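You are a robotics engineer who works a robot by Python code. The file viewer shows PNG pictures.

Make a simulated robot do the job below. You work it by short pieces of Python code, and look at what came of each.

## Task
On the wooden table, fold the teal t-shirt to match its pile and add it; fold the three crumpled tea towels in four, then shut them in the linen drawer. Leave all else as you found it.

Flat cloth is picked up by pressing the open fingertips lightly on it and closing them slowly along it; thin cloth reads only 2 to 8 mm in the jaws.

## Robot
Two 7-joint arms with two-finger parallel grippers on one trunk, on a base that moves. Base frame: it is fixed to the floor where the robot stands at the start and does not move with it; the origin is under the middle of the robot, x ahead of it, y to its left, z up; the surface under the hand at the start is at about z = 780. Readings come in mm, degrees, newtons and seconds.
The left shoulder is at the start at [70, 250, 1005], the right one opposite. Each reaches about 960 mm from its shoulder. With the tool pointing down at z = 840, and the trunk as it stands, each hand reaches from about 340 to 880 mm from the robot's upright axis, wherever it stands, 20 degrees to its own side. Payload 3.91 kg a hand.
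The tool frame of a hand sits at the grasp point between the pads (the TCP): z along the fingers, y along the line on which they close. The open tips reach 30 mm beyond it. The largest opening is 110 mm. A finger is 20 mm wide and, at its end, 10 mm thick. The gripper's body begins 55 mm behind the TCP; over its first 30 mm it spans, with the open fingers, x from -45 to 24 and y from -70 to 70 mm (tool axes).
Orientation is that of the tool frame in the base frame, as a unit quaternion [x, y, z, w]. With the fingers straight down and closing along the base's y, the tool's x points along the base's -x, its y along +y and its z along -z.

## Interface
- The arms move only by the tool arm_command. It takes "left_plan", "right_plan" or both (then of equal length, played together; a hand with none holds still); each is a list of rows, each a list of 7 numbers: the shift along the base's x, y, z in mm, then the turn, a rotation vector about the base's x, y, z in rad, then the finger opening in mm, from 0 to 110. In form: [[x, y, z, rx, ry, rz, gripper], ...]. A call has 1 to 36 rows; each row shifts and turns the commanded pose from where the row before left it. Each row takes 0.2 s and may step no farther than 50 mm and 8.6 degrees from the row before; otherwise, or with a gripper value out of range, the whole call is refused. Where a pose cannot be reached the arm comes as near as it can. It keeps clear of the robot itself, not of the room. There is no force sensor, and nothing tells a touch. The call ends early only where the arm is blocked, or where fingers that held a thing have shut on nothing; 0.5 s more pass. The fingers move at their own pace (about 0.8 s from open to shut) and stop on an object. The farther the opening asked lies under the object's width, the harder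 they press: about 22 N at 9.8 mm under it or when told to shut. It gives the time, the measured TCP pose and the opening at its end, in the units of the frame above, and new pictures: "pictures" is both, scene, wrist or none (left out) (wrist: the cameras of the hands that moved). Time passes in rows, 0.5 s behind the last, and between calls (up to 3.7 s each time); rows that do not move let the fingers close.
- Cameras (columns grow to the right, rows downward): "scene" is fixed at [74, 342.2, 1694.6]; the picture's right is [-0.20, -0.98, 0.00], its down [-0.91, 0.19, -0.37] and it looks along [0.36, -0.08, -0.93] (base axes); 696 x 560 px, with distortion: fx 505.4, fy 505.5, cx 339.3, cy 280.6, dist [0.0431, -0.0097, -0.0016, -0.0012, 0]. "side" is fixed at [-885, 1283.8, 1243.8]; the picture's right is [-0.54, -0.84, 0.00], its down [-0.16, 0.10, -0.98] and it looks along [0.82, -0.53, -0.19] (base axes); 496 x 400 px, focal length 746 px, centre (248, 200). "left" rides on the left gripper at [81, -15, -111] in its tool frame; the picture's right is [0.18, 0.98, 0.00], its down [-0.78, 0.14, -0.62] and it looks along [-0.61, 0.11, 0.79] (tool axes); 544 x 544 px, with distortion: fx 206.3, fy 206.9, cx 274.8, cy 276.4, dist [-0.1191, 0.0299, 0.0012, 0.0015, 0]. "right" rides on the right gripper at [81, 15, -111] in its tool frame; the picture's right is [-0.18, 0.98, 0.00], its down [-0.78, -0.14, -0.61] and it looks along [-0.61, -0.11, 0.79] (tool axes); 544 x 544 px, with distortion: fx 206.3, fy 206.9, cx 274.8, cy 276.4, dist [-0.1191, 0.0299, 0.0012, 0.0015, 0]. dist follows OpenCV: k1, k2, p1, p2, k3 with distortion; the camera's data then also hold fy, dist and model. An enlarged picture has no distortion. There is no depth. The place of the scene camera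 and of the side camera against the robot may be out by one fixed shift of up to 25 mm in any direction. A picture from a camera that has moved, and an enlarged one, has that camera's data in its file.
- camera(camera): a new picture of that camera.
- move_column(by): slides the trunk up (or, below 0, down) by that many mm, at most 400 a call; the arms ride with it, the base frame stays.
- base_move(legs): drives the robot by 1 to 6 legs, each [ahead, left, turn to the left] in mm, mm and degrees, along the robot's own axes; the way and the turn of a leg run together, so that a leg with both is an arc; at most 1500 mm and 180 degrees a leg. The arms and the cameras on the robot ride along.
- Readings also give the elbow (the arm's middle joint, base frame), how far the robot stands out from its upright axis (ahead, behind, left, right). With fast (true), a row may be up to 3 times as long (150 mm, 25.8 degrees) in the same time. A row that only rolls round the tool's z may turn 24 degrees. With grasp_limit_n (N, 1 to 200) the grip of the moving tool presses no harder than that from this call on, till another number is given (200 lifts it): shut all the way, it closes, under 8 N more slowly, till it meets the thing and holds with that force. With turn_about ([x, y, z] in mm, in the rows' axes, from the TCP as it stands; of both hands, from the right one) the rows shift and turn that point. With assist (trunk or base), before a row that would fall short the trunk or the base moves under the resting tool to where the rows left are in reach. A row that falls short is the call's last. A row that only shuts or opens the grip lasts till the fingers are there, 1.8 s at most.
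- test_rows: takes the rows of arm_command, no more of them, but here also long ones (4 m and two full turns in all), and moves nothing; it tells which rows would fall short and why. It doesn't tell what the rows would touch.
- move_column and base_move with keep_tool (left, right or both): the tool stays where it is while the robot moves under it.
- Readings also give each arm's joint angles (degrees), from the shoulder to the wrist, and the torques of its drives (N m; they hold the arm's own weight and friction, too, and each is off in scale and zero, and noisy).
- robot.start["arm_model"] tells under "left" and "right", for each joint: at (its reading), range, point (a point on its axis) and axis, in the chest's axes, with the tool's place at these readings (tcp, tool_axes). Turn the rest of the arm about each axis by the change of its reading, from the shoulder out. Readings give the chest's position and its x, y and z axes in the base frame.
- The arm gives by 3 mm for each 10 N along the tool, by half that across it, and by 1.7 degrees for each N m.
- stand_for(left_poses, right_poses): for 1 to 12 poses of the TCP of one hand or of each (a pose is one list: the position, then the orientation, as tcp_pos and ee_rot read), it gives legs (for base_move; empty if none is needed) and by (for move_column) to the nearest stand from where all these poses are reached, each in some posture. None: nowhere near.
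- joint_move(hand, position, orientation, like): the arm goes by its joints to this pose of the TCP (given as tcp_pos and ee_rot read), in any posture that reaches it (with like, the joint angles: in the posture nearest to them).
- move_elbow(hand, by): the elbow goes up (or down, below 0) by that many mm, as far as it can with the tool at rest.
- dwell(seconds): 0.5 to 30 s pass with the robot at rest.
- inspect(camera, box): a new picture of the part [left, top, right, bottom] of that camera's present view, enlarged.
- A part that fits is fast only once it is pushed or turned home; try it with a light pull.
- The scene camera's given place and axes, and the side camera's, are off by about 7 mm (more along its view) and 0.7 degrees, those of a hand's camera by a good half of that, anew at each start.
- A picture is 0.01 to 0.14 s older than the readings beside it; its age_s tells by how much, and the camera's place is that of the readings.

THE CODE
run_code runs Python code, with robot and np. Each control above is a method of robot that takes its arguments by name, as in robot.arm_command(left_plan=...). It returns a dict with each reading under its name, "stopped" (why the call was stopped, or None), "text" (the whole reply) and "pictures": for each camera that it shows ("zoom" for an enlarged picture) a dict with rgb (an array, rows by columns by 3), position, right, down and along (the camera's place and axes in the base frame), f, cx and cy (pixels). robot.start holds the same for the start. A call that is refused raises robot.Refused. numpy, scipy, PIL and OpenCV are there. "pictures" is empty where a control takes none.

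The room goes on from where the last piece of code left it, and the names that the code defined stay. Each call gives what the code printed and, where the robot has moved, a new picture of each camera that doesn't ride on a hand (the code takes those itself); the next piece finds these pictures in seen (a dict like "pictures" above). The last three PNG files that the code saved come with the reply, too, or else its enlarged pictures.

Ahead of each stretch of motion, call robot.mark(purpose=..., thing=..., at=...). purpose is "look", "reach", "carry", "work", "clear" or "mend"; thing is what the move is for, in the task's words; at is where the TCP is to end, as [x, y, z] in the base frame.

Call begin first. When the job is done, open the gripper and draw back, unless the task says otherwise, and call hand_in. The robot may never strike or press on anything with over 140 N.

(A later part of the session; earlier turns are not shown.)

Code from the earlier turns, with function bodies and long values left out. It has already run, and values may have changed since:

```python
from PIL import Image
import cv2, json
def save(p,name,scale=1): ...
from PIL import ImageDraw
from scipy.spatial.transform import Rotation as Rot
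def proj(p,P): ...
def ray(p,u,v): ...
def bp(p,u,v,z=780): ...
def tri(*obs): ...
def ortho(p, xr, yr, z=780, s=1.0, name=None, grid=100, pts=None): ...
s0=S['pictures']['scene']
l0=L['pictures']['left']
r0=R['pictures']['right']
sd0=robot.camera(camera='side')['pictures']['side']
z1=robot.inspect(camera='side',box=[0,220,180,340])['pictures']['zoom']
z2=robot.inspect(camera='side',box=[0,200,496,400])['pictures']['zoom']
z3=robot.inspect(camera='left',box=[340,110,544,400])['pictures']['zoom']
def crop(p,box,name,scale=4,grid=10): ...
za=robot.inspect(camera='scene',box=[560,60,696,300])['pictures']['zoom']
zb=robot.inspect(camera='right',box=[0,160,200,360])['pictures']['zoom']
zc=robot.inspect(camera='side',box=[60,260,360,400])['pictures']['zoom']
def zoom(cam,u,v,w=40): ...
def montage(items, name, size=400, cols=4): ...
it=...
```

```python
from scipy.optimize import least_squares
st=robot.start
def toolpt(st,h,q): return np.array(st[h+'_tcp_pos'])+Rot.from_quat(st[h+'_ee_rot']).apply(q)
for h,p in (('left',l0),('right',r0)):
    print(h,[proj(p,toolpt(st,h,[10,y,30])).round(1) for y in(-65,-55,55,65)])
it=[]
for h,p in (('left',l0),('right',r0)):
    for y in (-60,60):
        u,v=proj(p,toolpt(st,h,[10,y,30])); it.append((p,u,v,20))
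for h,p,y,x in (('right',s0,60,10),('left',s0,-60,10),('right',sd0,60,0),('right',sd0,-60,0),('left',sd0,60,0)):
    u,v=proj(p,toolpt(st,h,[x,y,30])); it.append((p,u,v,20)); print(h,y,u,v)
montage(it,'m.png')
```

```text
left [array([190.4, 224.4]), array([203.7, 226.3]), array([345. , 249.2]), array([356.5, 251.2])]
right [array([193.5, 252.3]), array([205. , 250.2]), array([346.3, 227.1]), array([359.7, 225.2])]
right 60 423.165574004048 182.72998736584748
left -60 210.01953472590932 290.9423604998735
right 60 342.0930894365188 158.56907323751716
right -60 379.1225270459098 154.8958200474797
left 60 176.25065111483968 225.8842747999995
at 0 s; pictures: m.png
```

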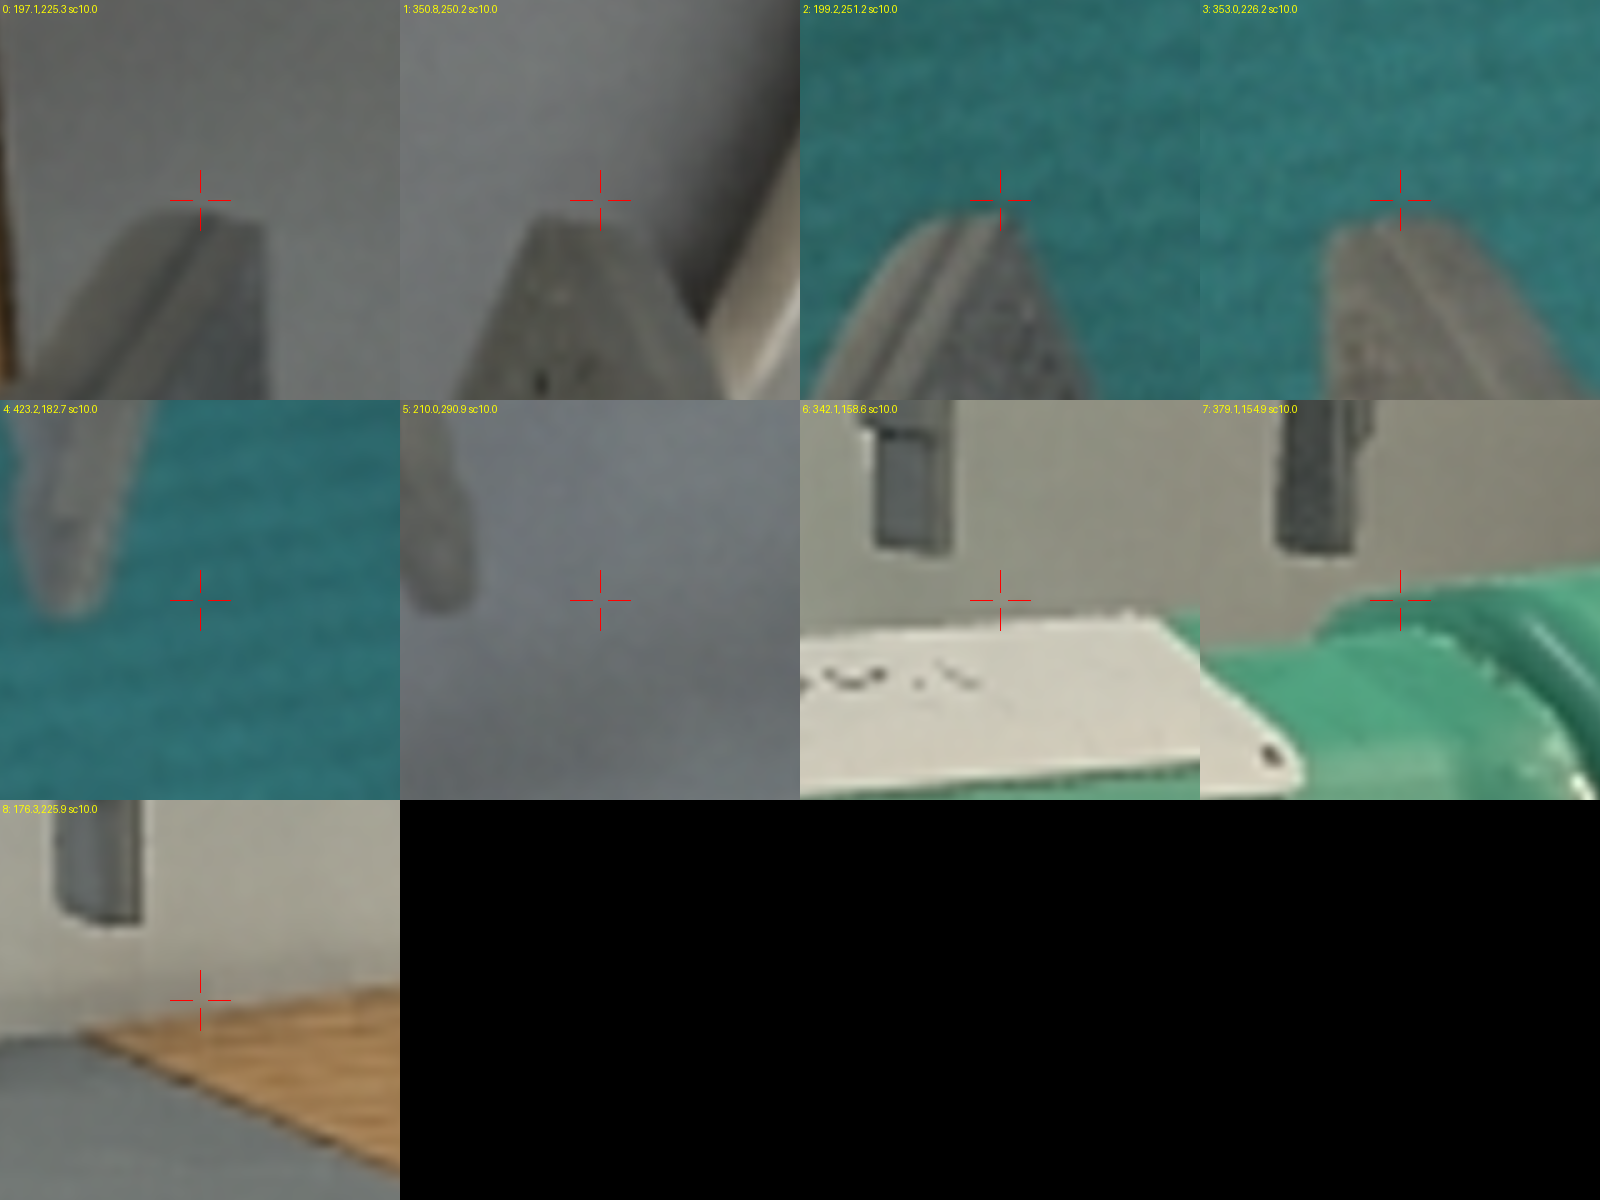

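```python
def corr(p,c):
    q=dict(p); R_=Rot.from_rotvec(c[3:])
    q['position']=p['position']+c[:3]
    for k in('right','down','along'): q[k]=R_.apply(p[k])
    return q
cams={'s':s0,'d':sd0,'l':l0,'r':r0}
LM={'A':([735,347,783],[('s',264.6,160.7),('r',418.5,274.2),('d',204.3,230.8)]),
    'B':([556,-370,783],[('s',610.7,171.5),('r',88,256.2)]),
    'C':([402,-370,783],[('s',642.7,235.8),('r',26.5,182.5)]),
    'D':([272,425,780],[('s',261.3,382.5),('l',161.3,12),('d',287.3,283)]),
    'E':([232,347,783],[('s',306.5,394.5),('d',329,280)]),
    'F':([820,425,780],[('s',225.3,135.3),('d',164.5,229.6)])}
known=[('s',toolpt(st,'right',[8,60,30]),410.2,184.3),('s',toolpt(st,'left',[8,-60,30]),194.3,292),
       ('d',toolpt(st,'right',[0,60,30]),333.4,153.5),('d',toolpt(st,'right',[0,-60,30]),370.6,150.2),('d',toolpt(st,'left',[0,60,30]),166.3,217.8)]
names=list(LM)
def res(x):
    C={k:corr(cams[k],x[6*i:6*i+6]) for i,k in enumerate('sdlr')}
    P=x[24:24+3*len(names)].reshape(-1,3); sh=x[-4:-1]; zt=x[-1]
    r=[]
    for n,q in zip(names,P):
        for k,u,v in LM[n][1]: r+=list((proj(C[k],q)-[u,v])/0.7)
        r.append((q[2]-zt-(3 if n in 'ABCE' else 0))/1.5)
    for k,q,u,v in known: r+=list((proj(C[k],q)-[u,v])/1.5)
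    for i in(0,1): r+=list((x[6*i:6*i+3]-sh)/5)+list(x[6*i+3:6*i+6]/0.008)
    for i in(2,3): r+=list((x[6*i:6*i+3])/3)+list(x[6*i+3:6*i+6]/0.006)
    r+=list(sh/15); r.append((zt-780)/6)
    return np.array(r)
x0=np.r_[np.zeros(24),np.array([LM[n][0] for n in names]).ravel(),0,0,0,780]
o=least_squares(res,x0,x_scale='jac'); x=o.x
np.set_printoptions(suppress=True,precision=3,linewidth=160)
print(x[:24].reshape(4,6)); print(dict(zip(names,x[24:-4].reshape(-1,3).round(1)))); print(x[-4:],o.cost, res(x).round(1))
CS=x[:6].copy(); CD=x[6:12].copy()
sc=corr(s0,CS); dc=corr(sd0,CD)
ortho(sc,(100,900),(-750,950),z=x[-1]+2,name='o1.png',s=1)
```

```text
[[ -1.359 -15.297  -6.958  -0.008  -0.005  -0.003]
 [ -2.555 -11.463 -12.014  -0.      0.002  -0.005]
 [ -2.12   -1.805   1.3    -0.003   0.003  -0.   ]
 [  0.895   0.608  -1.876   0.001   0.002   0.004]]
{'A': array([735. , 344.2, 781.9]), 'B': array([ 558. , -365.7,  782.4]), 'C': array([ 404.1, -366.6,  781.6]), 'D': array([269.7, 421.4, 778.7]), 'E': array([231.2, 345.8, 782.2]), 'F': array([818.1, 417.1, 778.6])}
[ -1.854 -12.676  -8.987 778.898] 5.721959791899706 [-0.4 -0.3 -0.2 -0.2  0.4  0.   0.   0.6  0.2  0.7 -0.   0.3 -0.3 -0.  -0.3  0.1 -0.2 -0.1 -0.2 -0.1 -0.1 -0.2  0.1 -0.2  0.2  0.1 -0.3  0.1  0.2  0.1  0.1
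 -0.1 -0.4 -0.2 -0.3 -0.4  0.5  0.4  0.3 -0.4  0.3 -0.5  0.1  1.1  0.1 -0.5  0.4 -1.1 -0.6 -0.4 -0.1  0.2 -0.6 -0.   0.2 -0.7 -0.7 -0.6  0.4 -0.4  0.4 -0.1
  0.3  0.2 -0.6  0.1  0.3  0.7 -0.1 -0.8 -0.6 -0.2]
at 0 s; pictures: o1.png
```

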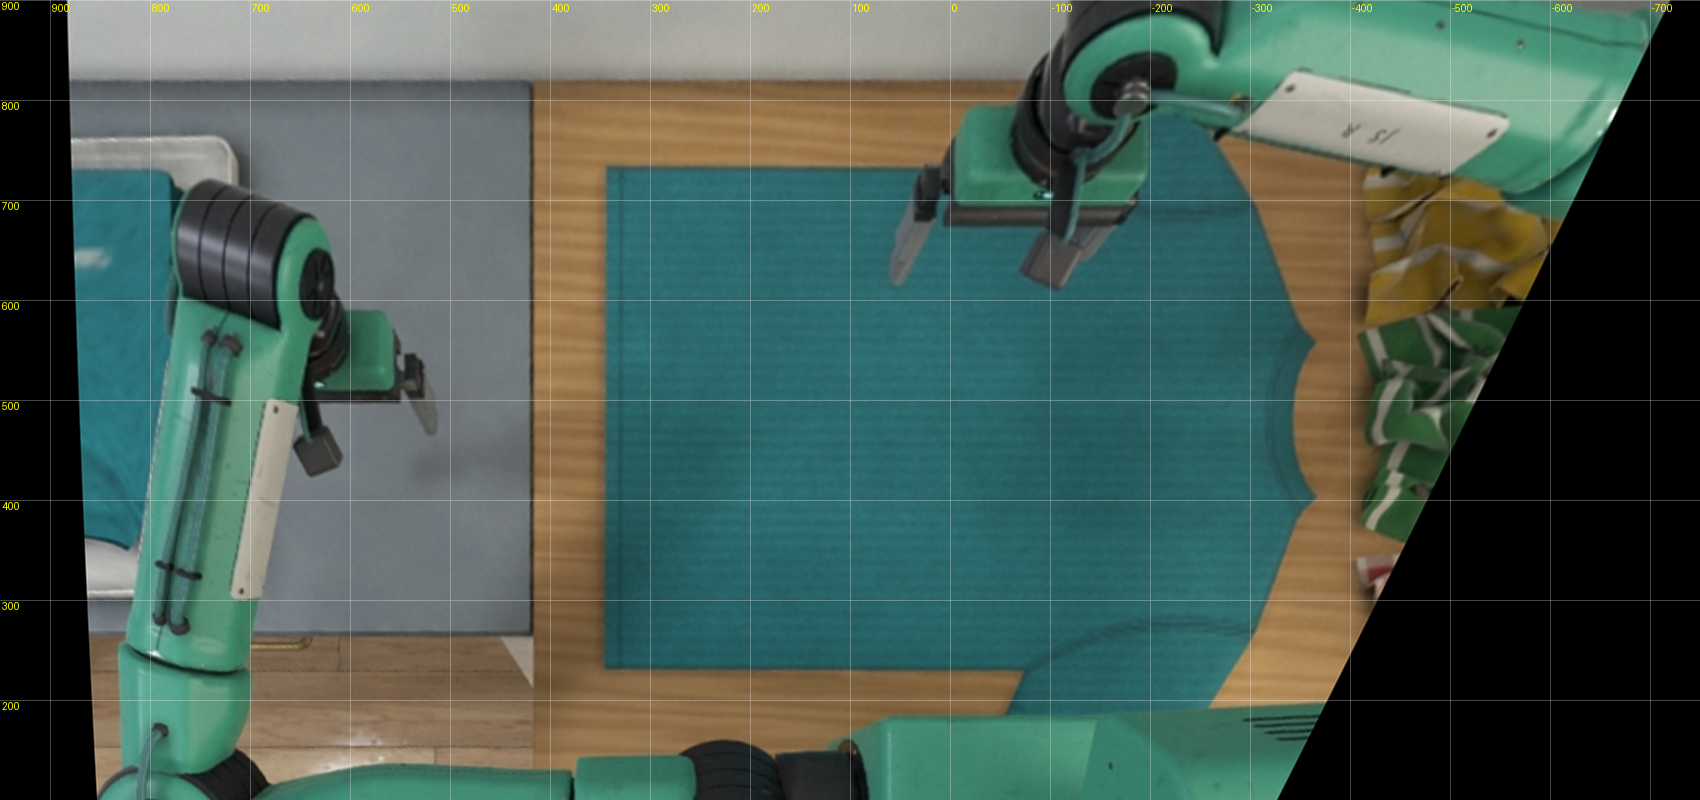

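```python
CL=x[12:18].copy();CR=x[18:24].copy(); lc=corr(l0,CL); rc=corr(r0,CR)
ZT=779
zs=robot.inspect(camera='side',box=[0,230,120,330])['pictures']['zoom']; save(zs,'z1.png',2)
zl=robot.inspect(camera='left',box=[380,170,544,380])['pictures']['zoom']; save(zl,'z2.png',2)
zsc=robot.inspect(camera='scene',box=[0,170,150,440])['pictures']['zoom']; save(zsc,'z3.png',2)
print('table corner',bp(dc,338,305,ZT))
print('wall base',bp(lc,520,381,0),bp(lc,520,381,80),bp(lc,543,400,80))
```

```text
table corner [111.473 421.878 779.   ]
wall base [2190.092 4040.567    0.   ] [2048.369 3772.682   80.   ] [2439.484 4558.807   80.   ]
at 0 s; pictures: z1.png, z2.png, z3.png
```

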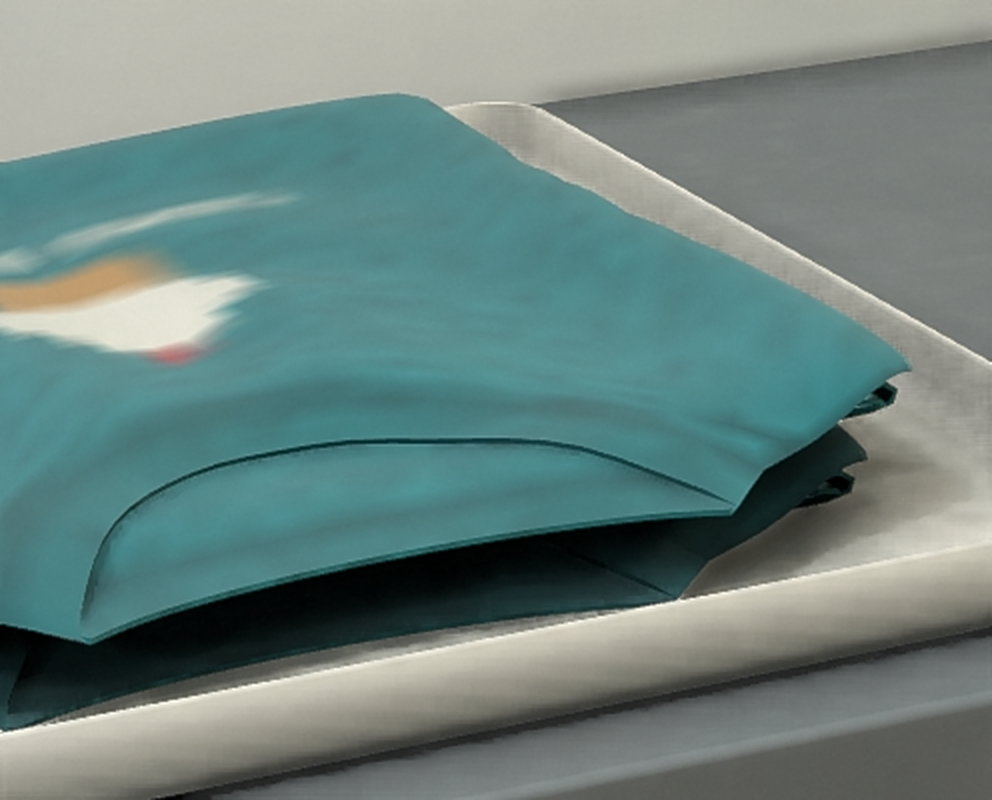

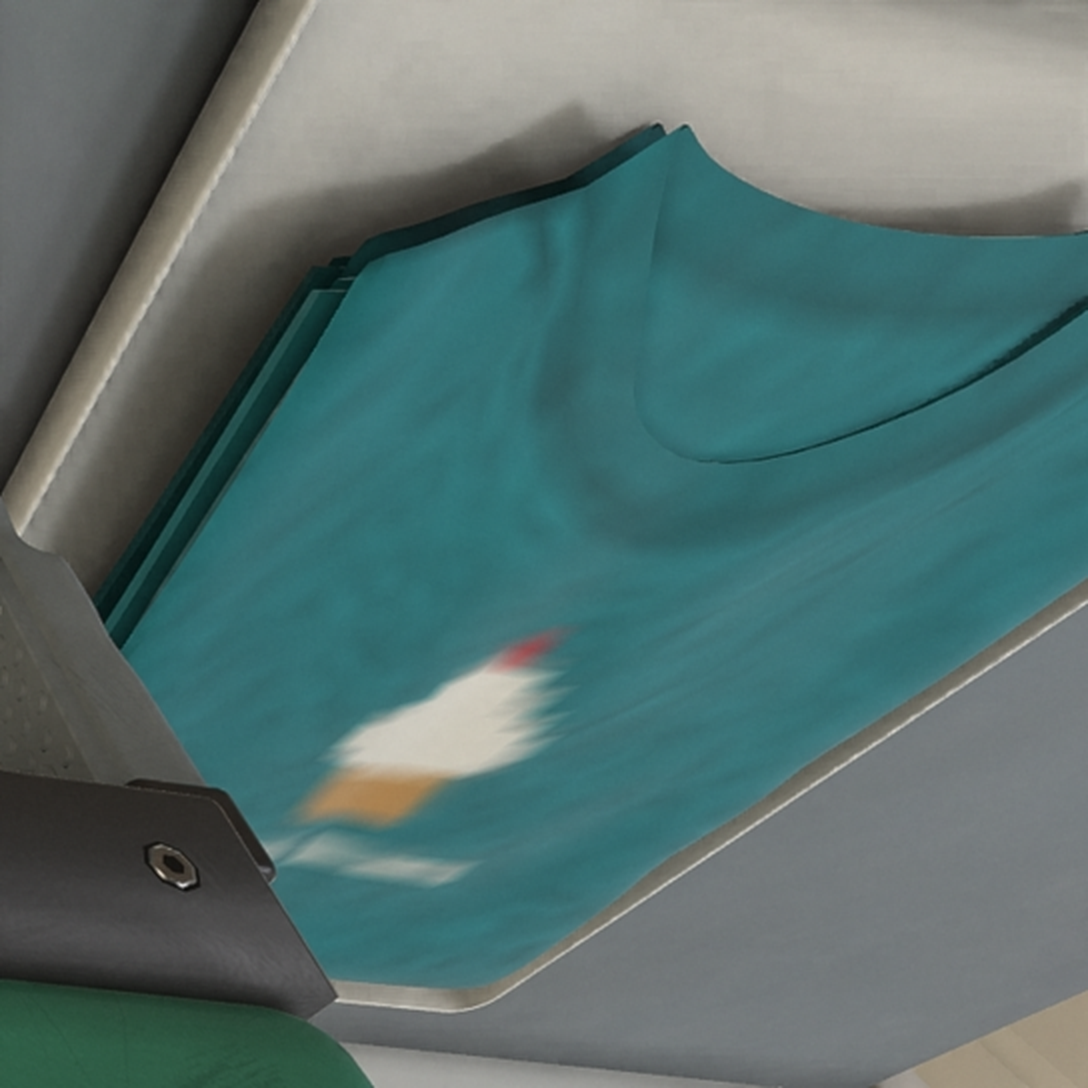

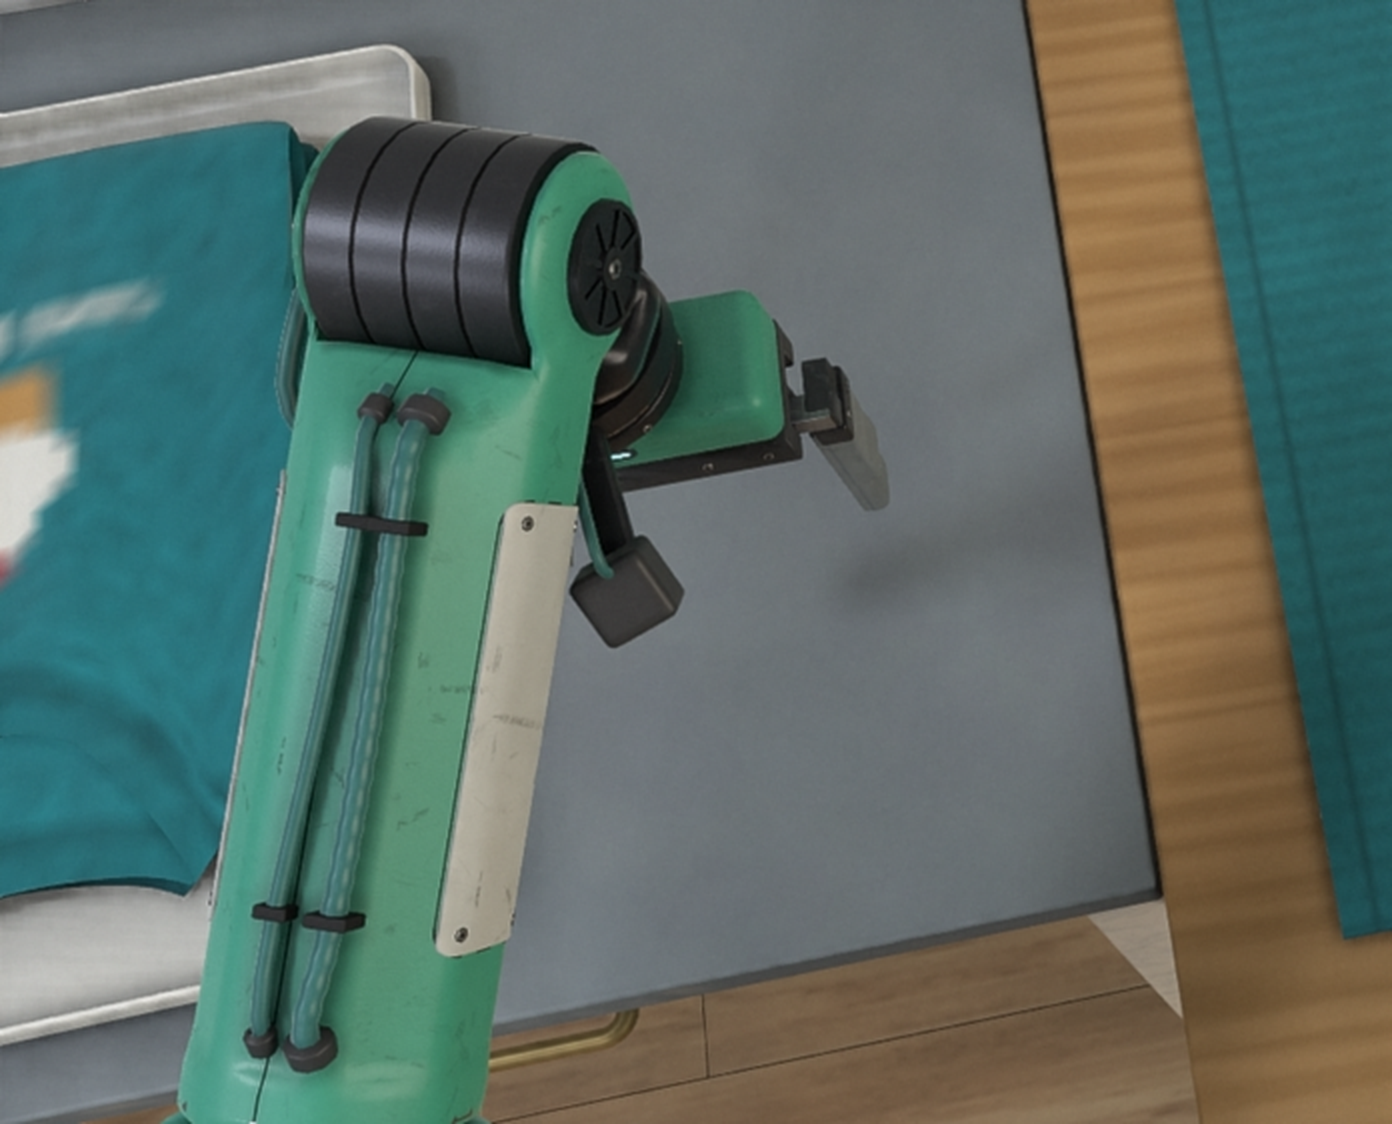

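```python
zs_=corr(zs,CD); zl_=corr(zl,CL); zsc_=corr(zsc,CS)
def h2(u,v): return (u+0.5)/2-0.5,(v+0.5)/2-0.5
print('neck R',tri((zs_,*h2(735,513)),(zl_,*h2(688,124)),(zsc_,*h2(185,894))))
print('neck R lower',tri((zs_,*h2(682,597)),(zl_,*h2(658,123))))
print('shoulder R',tri((zs_,*h2(912,370)),(zl_,*h2(372,260))))
print('cherry',tri((zs_,*h2(175,355)),(zl_,*h2(525,652)),(zsc_,*h2(0,568))))
print('far R corner',tri((zs_,*h2(415,95)),(zsc_,*h2(288,123))))
print('hem corner top',tri((zs_,*h2(897,390)),(zl_,*h2(312,290))))
print('hem corner low',tri((zs_,*h2(853,478)),(zl_,*h2(312,267))))
print('tray far R',tri((zs_,*h2(520,104)),(zsc_,*h2(403,48))))
for z in (810,820,830): print(z,'neck L',bp(zs_,*h2(90,642),z),'far L',bp(zl_,*h2(480,985),z),'L edge',bp(zl_,*h2(1080,580),z),bp(zl_,*h2(700,845),z))
zc_=corr(zc,CD)
print('handle R bend',tri((zc_,*h2(375,650)),(zsc_,*h2(622,1028))))
ortho(lc,(250,850),(650,1200),z=820,name='o2.png',s=2,grid=50)
```

```text
neck R (array([343.19 , 805.365, 804.217]), [1.9, 3.1, 4.1])
neck R lower (array([346.932, 814.945, 785.326]), [0.3, 0.3])
shoulder R (array([386.002, 741.045, 815.807]), [1.0, 1.0])
cherry (array([497.533, 883.114, 814.457]), [0.7, 2.7, 2.3])
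far R corner (array([695.815, 758.499, 820.439]), [2.1, 2.1])
hem corner top (array([398.218, 739.457, 807.058]), [1.5, 1.5])
hem corner low (array([397.252, 751.71 , 787.561]), [1.6, 1.6])
tray far R (array([741.025, 713.278, 801.743]), [2.2, 2.2])
810 neck L [319.457 953.962 810.   ] far L [ 690.372 1030.884  810.   ] L edge [ 437.803 1034.759  810.   ] [ 577.855 1037.592  810.   ]
820 neck L [290.84 961.51 820.  ] far L [ 675.395 1009.971  820.   ] L edge [ 433.506 1013.683  820.   ] [ 567.636 1016.395  820.   ]
830 neck L [262.223 969.058 830.   ] far L [660.419 989.058 830.   ] L edge [429.209 992.606 830.   ] [557.417 995.199 830.   ]
handle R bend (array([274.837, 677.805, 684.28 ]), [1.1, 1.1])
at 0 s; pictures: o2.png
```

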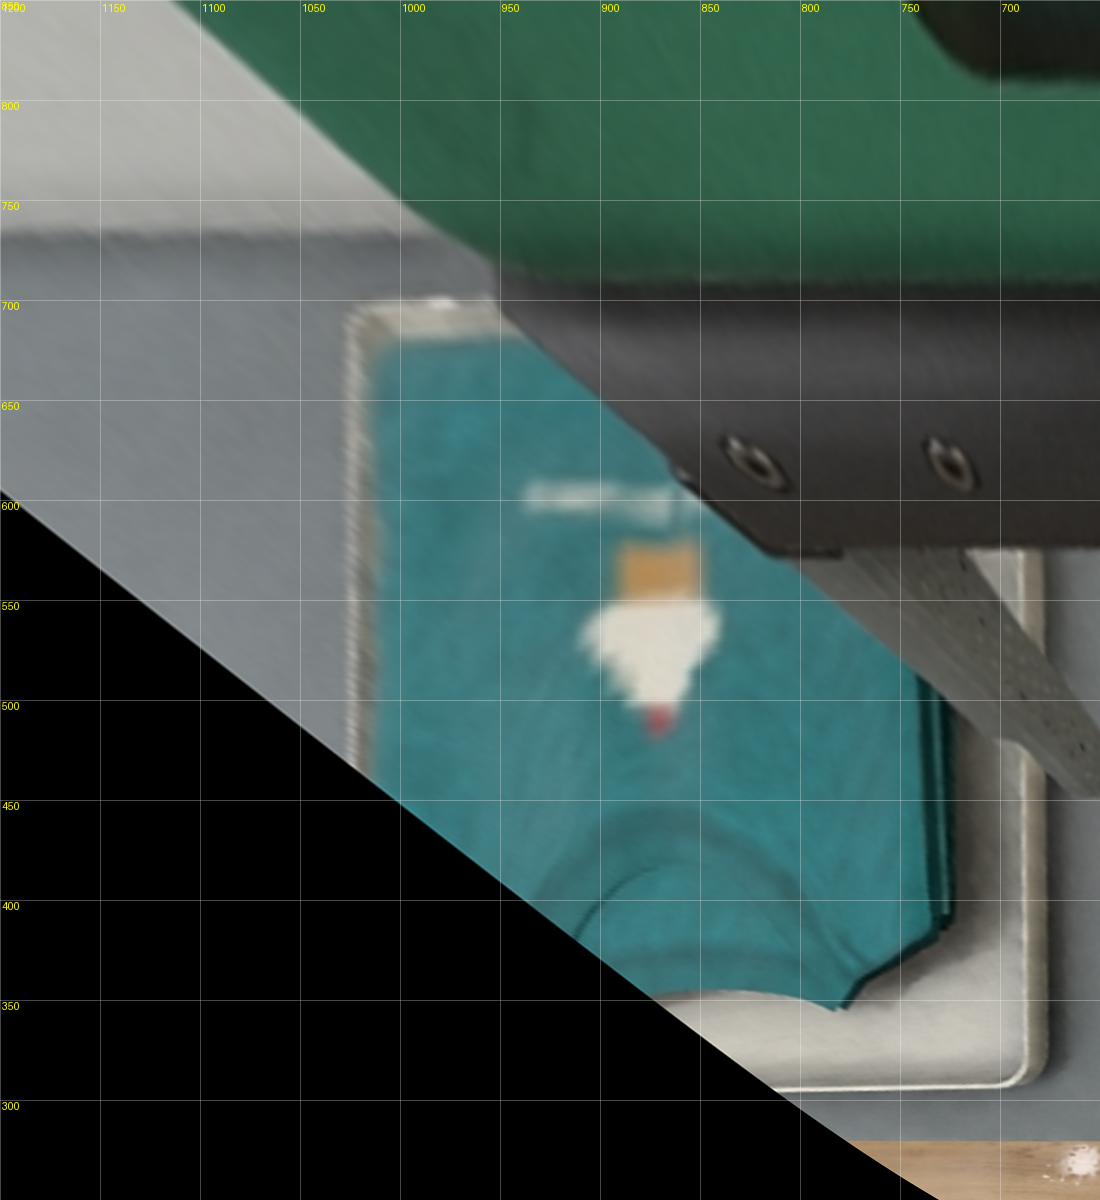

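```python
for v in (5,25,150): 
    d=ray(dc,459,v); t=(830-dc['position'][0])/d[0]; print('corner',dc['position']+t*d)
R0=Rot.from_quat([0,1,0,0])
def ori(yaw=0,tilt=0,tdir=0):
    # yaw about z (deg); then lean so that the fingers point toward heading tdir by tilt deg
    a=np.radians(tdir); ax=np.array([np.sin(a),-np.cos(a),0])
    return Rot.from_rotvec(ax*np.radians(tilt))*Rot.from_euler('z',yaw,degrees=True)*R0
print(ori(0,30,0).apply([0,0,1]))
state=dict(robot.start)
cmd={h:[np.array(state[h+'_tcp_pos'],float),Rot.from_quat(state[h+'_ee_rot']),110.0] for h in('left','right')}
def sync(r,hands=('left','right')):
    for h in hands:
        cmd[h][0]=np.array(r[h+'_tcp_pos'],float); cmd[h][1]=Rot.from_quat(r[h+'_ee_rot'])
def show(r):
    global state
    state=r
    print('t',r['clock'],'stopped',r['stopped'],'base',r['robot x, y, heading'],'chest z',r['chest position'][2])
    for h in('left','right'):
        e=np.array(r[h+'_tcp_pos'])-cmd[h][0]; er=np.degrees((Rot.from_quat(r[h+'_ee_rot'])*cmd[h][1].inv()).magnitude())
        print(' ',h,r[h+'_tcp_pos'],'err',e.round(1),round(er,1),'w',r[h+'_gripper_width'],'elb',r[h+'_elbow'],'q',r[h+'_joint angles'],'tq',r[h+'_joint torques'][:4])
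def rows_from(h,poses):
    p,Rr,g=cmd[h]; out=[]
    for (q,Rq,gq) in poses:
        out.append([*map(float,np.asarray(q)-p),*map(float,(Rq*Rr.inv()).as_rotvec()),float(gq)]); p,Rr=np.asarray(q,float),Rq
    return out
def slerp(a,b,t): return Rot.from_rotvec((b*a.inv()).as_rotvec()*t)*a
def ease(n):
    if n<4: return np.arange(1,n+1)/n
    w=np.ones(n); w[0]=w[-1]=0.5
    return np.cumsum(w)/w.sum()
def need(a,b,v=45,w=8):
    d=np.linalg.norm(np.asarray(b[0])-a[0]); an=np.degrees((b[1]*a[1].inv()).magnitude())
    n=max(d/v,an/w); return int(np.ceil(n+(1 if n>2.5 else 0))) if n>0 else 1
def line(a,b,n,es=True):
    ts=ease(n) if es else np.arange(1,n+1)/n
    return [(np.asarray(a[0])+(np.asarray(b[0],float)-a[0])*t,slerp(a[1],b[1],t),a[2]+(b[2]-a[2])*t) for t in ts]
def play(L=None,R=None,test=False,pictures=None,**kw):
    n=max(len(L or []),len(R or []))
    P={}
    for h,X in(('left',L),('right',R)):
        if X: P[h]=list(X)+[X[-1]]*(n-len(X))
    if test:
        r=robot.test_rows(**{h+'_plan':rows_from(h,P[h]) for h in P}); print(r['text']); return r
    for i in range(0,n,36):
        a={h+'_plan':rows_from(h,P[h][i:i+36]) for h in P}
        if pictures and i+36>=n: a['pictures']=pictures
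        r=robot.arm_command(**a,**kw)
        for h in P:
            q=P[h][i:i+36][-1]; cmd[h]=[np.asarray(q[0],float),q[1],q[2]]
        if r['stopped']:
            show(r); print(r['text']); sync(r,P.keys()); return r
    show(r); return r
def seq(Lw=None,Rw=None,v=45,w=8):
    # synchronised waypoints
    cur={'left':cmd['left'],'right':cmd['right']}; W={h:X for h,X in(('left',Lw),('right',Rw)) if X}
    out={h:[] for h in W}
    for i in range(len(next(iter(W.values())))):
        n=max(need(cur[h],W[h][i],v,w) for h in W)
        for h in W: out[h]+=line(cur[h],W[h][i],n); cur[h]=W[h][i]
    return out.get('left'),out.get('right')
Lp,Rp=seq([([715,318,880],ori(-90),45)],[([720,-200,920],ori(0,20,0),45)])
r=play(Lp,Rp,test=True); print(len(Lp),r.keys())
Lp,Rp=seq([([715,318,880],ori(90),45)],[([720,-200,920],ori(0,20,0),45)])
r=play(Lp,Rp,test=True)
```

```text
corner [ 830.    -668.775 1383.764]
corner [ 830.    -673.941 1320.618]
corner [ 830.    -707.735  907.501]
[ 0.5    0.    -0.866]
every row is in reach
13 dict_keys(['stopped', 'text', 'every row is in reach', 'pictures'])
every row is in reach
at 0 s; pictures: scene, side
```

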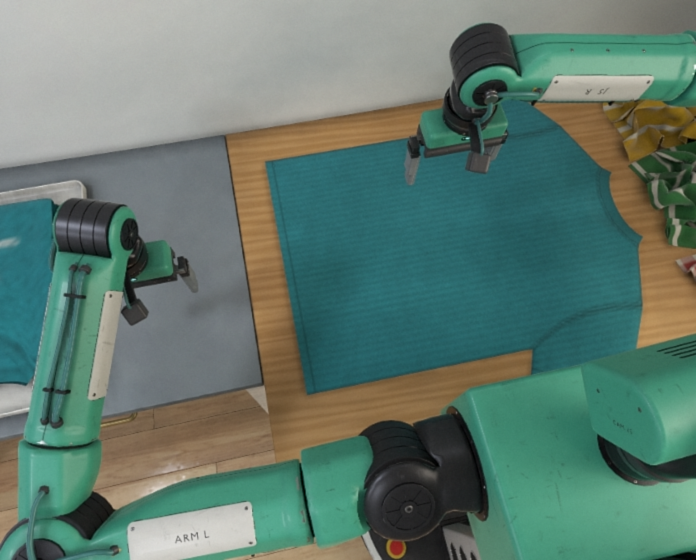

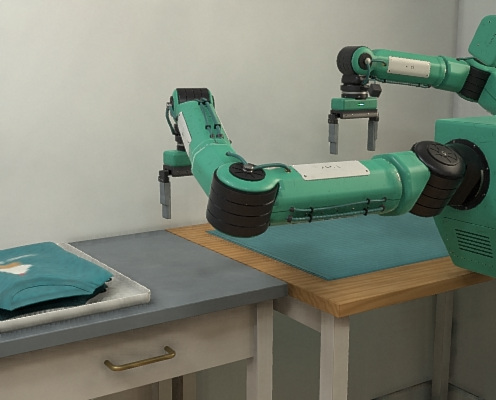

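```python
AM=robot.start['arm_model']
def fk(h,q,chest=None):
    m=AM[h]; T=Rot.identity(); t=np.zeros(3); pts=[]
    for i in range(7):
        p=np.array(m['point'][i]); a=np.array(m['axis'][i]); a=a/np.linalg.norm(a)
        pts.append(T.apply(p)+t)
        Ri=Rot.from_rotvec(a*np.radians(q[i]-m['at'][i]))
        t=T.apply(p-Ri.apply(p))+t; T=T*Ri
    tcp=T.apply(m['tcp'])+t; Rt=T*Rot.from_matrix(np.array(m['tool_axes']).T)
    if chest is None: chest=state
    C=Rot.from_matrix(np.array(chest['chest axes']).T); c=np.array(chest['chest position'])
    return C.apply(tcp)+c, C*Rt, C.apply(np.array(pts))+c
HC={'left':(CL,Rot.from_quat(st['left_ee_rot'])),'right':(CR,Rot.from_quat(st['right_ee_rot']))}
def fix(cam,p):
    if cam=='scene': return corr(p,CS)
    if cam=='side': return corr(p,CD)
    c,Rs=HC[cam]; D=Rot.from_quat(state[cam+'_ee_rot'])*Rs.inv()
    return corr(p,np.r_[D.apply(c[:3]),D.apply(c[3:])])
def pic(cam): return fix(cam,robot.camera(camera=cam)['pictures'][cam])
def zpic(cam,box): return fix(cam,robot.inspect(camera=cam,box=[int(b) for b in box])['pictures']['zoom'])
robot.mark(purpose='reach',thing='teal t-shirt, far hem corner and far sleeve',at=[700,-180,910])
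Lp,Rp=seq([([715,318,875],ori(-90),50)],[([700,-180,910],ori(0,15,0),50)])
r=play(Lp,Rp)
for h in('left','right'): print(fk(h,r[h+'_joint angles'])[0])
pr=pic('right'); pl=pic('left'); save(pr,'r.png',2); save(pl,'l.png',2)
ortho(pr,(500,950),(-450,50),z=782,name='o1.png',s=2,grid=50)
```

```text
t 4.2 stopped None base [1.8, -0.4, 0.2] chest z 1004.7
  left [713.3, 316.8, 875.6] err [-1.7 -1.2  0.6] 0.3 w 49.7 elb [378.2, 470.9, 1134.9] q [-65.2, 144.1, 55.2, 72.5, 115.3, -78.1, -62.3] tq [28.59, 3.4, 10.07, -2.77]
  right [699.2, -180.2, 910.5] err [-0.8 -0.2  0.5] 0.1 w 49.2 elb [402.9, -460.0, 1079.3] q [102.8, 34.5, -95.6, 87.0, -91.6, 82.9, -127.4] tq [26.3, -1.05, 10.46, -2.12]
[710.716 314.771 878.814]
[ 696.168 -181.691  912.088]
at 4 s; pictures: scene, side, r.png, l.png, o1.png
```

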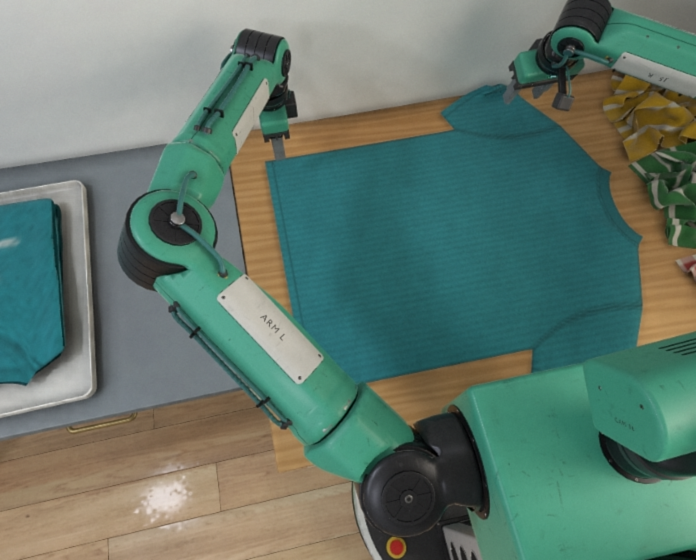

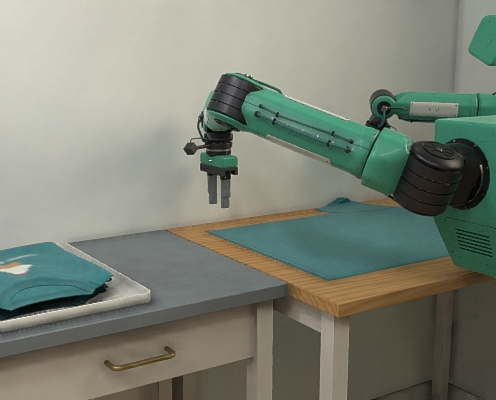

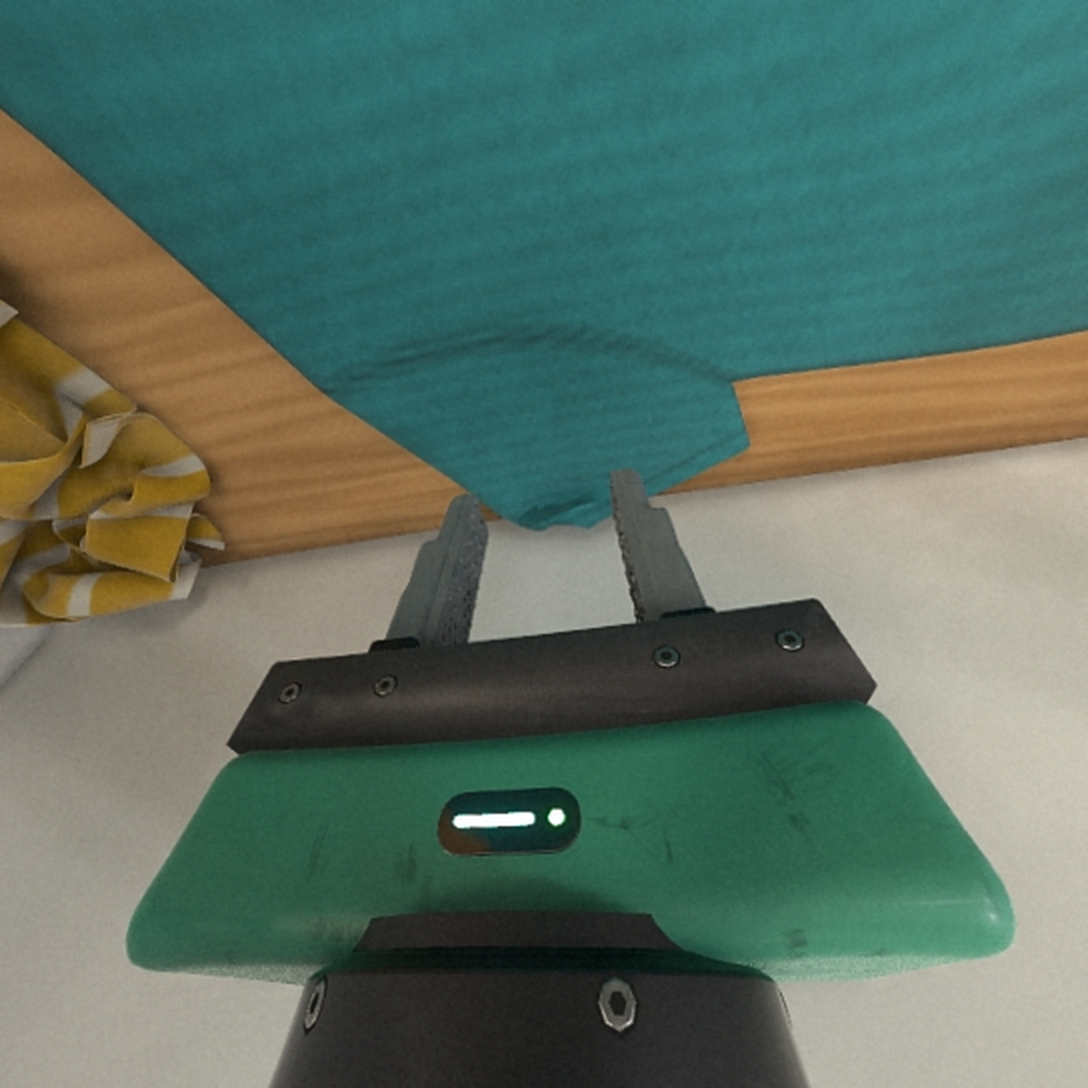

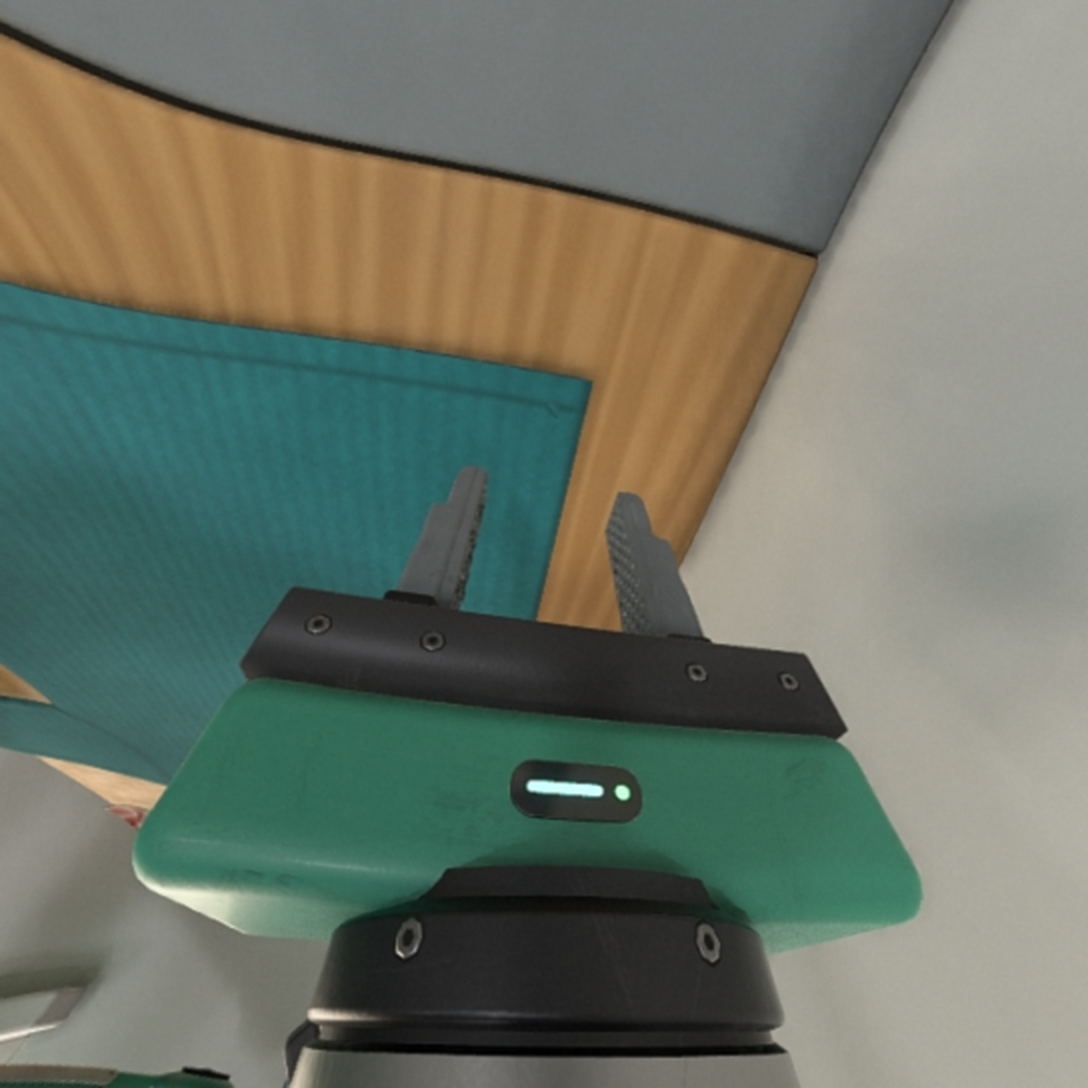

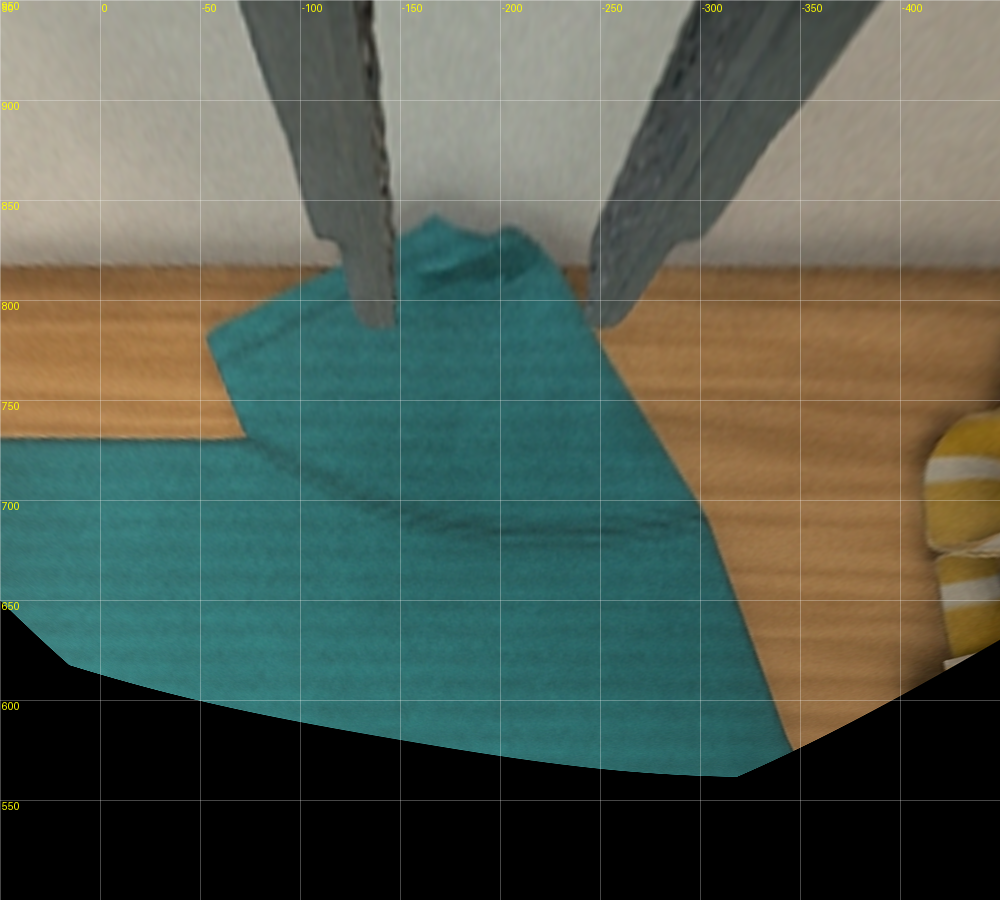

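```python
z=zpic('scene',[430,60,560,160]); save(z,'z1.png',1.5)
z=zpic('left',[0,380,160,544]); save(z,'z2.png',1.5)
ps=pic('scene')
ortho(zpic('scene',[0,170,130,440]),(250,800),(650,1000),z=812,name='o1.png',s=2,grid=50)
print('hem corner by left cam',bp(pl,296,190,782))
```

```text
hem corner by left cam [726.41  350.361 782.   ]
at 4 s; pictures: z1.png, z2.png, o1.png
```

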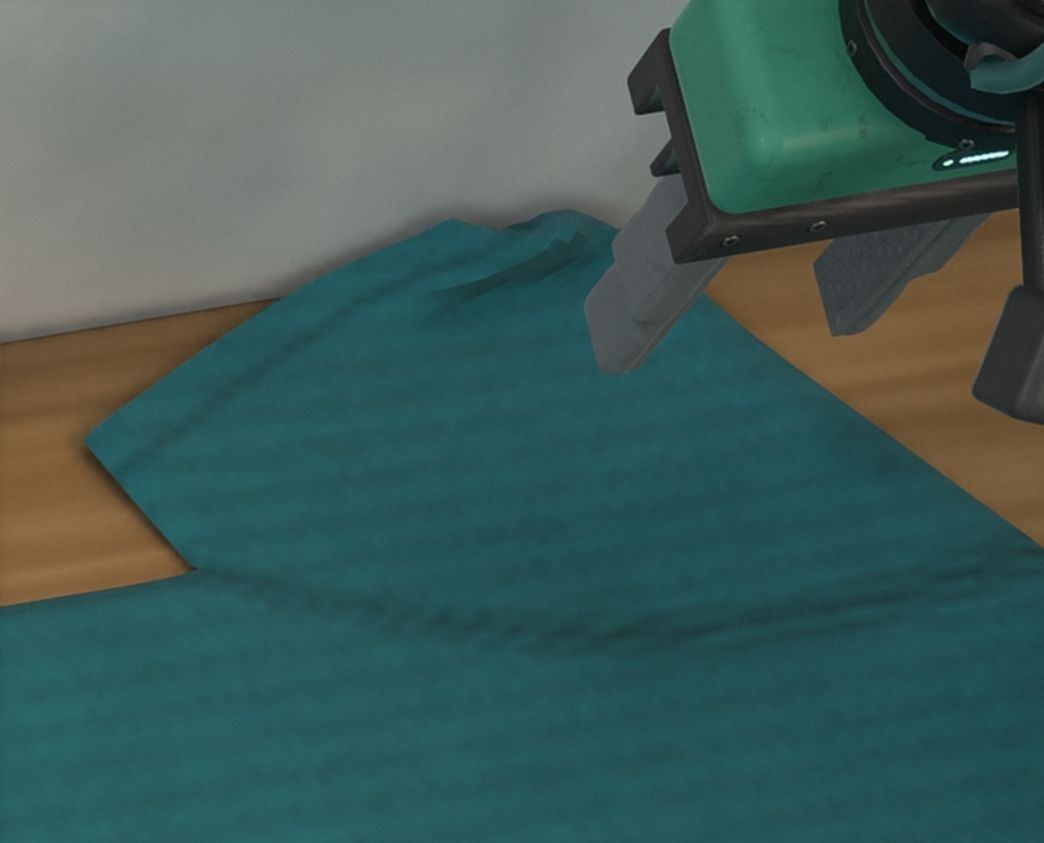

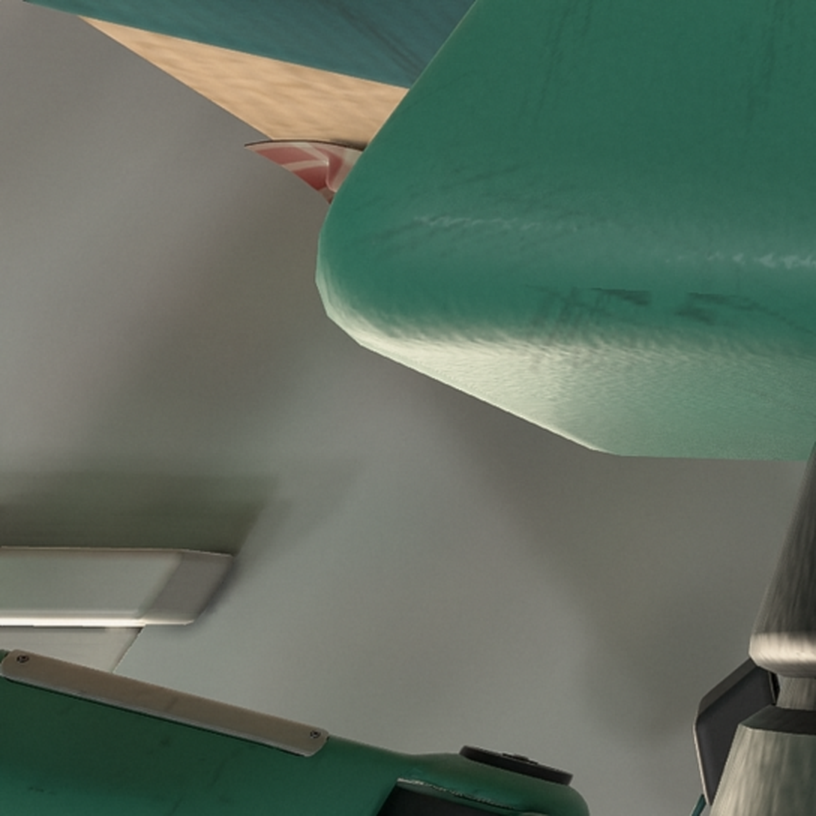

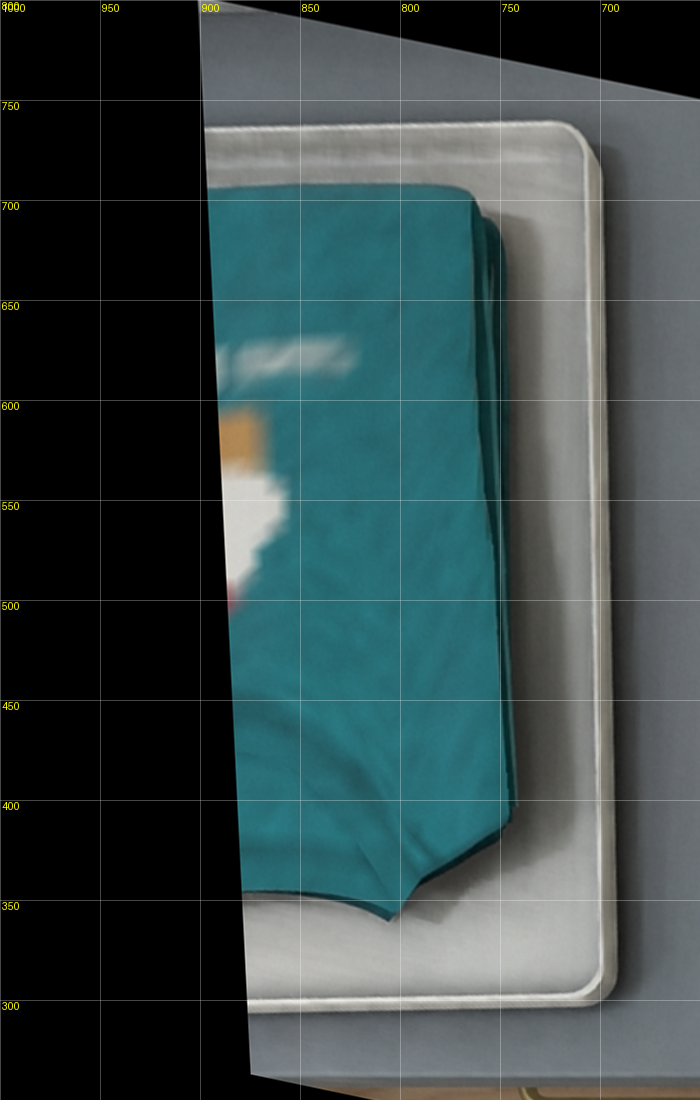

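```python
for (u,v) in((235,560),(215,600),(140,630)):
    d=ray(z,u/1.5,v/1.5); t=(-672-z['position'][1])/d[1]; print('sill',z['position']+t*d)
for (u,v) in((180,550),(140,622),(0,548),(0,622)):
    d=ray(z,u/1.5,v/1.5); print('sill front',[ (z['position']+(Y-z['position'][1])/d[1]*d).round() for Y in(-620,-570)])
robot.mark(purpose='reach',thing='teal t-shirt, far hem corner and far sleeve',at=[785,-200,809])
Lp,Rp=seq([([705,331,830],ori(-90),48),([705,331,809],ori(-90),48)],[([783,-200,830],ori(0,35,0),50),([785,-200,809],ori(0,35,0),50)],v=30)
Lp=Lp[:-1]+line((np.array([705,331,830.]),ori(-90),48),Lp[-1],2,False); Rp=Rp[:-1]+line((np.array([783,-200,830.]),ori(0,35,0),50),Rp[-1],2,False)
r=play(Lp,Rp)
pr=pic('right'); pl=pic('left'); save(pr,'r.png',2); save(pl,'l.png',2)
```

```text
sill [ 103.347 -672.     943.723]
sill [ 106.771 -672.     961.481]
sill [  73.749 -672.     974.484]
sill front [array([  96., -620.,  942.]), array([ 126., -570.,  944.])]
sill front [array([ 101., -620.,  972.]), array([ 130., -570.,  973.])]
sill front [array([  -8., -620.,  942.]), array([  27., -570.,  944.])]
sill front [array([  24., -620.,  972.]), array([  57., -570.,  973.])]
t 6.0 stopped None base [1.8, -0.4, 0.2] chest z 1004.8
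  left [703.7, 330.3, 810.8] err [-1.3 -0.7  1.8] 0.3 w 49.7 elb [379.9, 472.0, 1128.0] q [-66.1, 144.3, 46.5, 75.2, 117.8, -68.7, -63.5] tq [27.73, 3.89, 9.32, -3.11]
  right [784.2, -200.4, 815.0] err [-0.8 -0.4  6. ] 0.2 w 49.2 elb [411.1, -459.9, 1022.0] q [93.5, 34.4, -100.3, 82.9, -115.8, 60.2, -122.1] tq [20.32, -0.63, 6.32, 0.64]
at 6 s; pictures: scene, side, r.png, l.png
```

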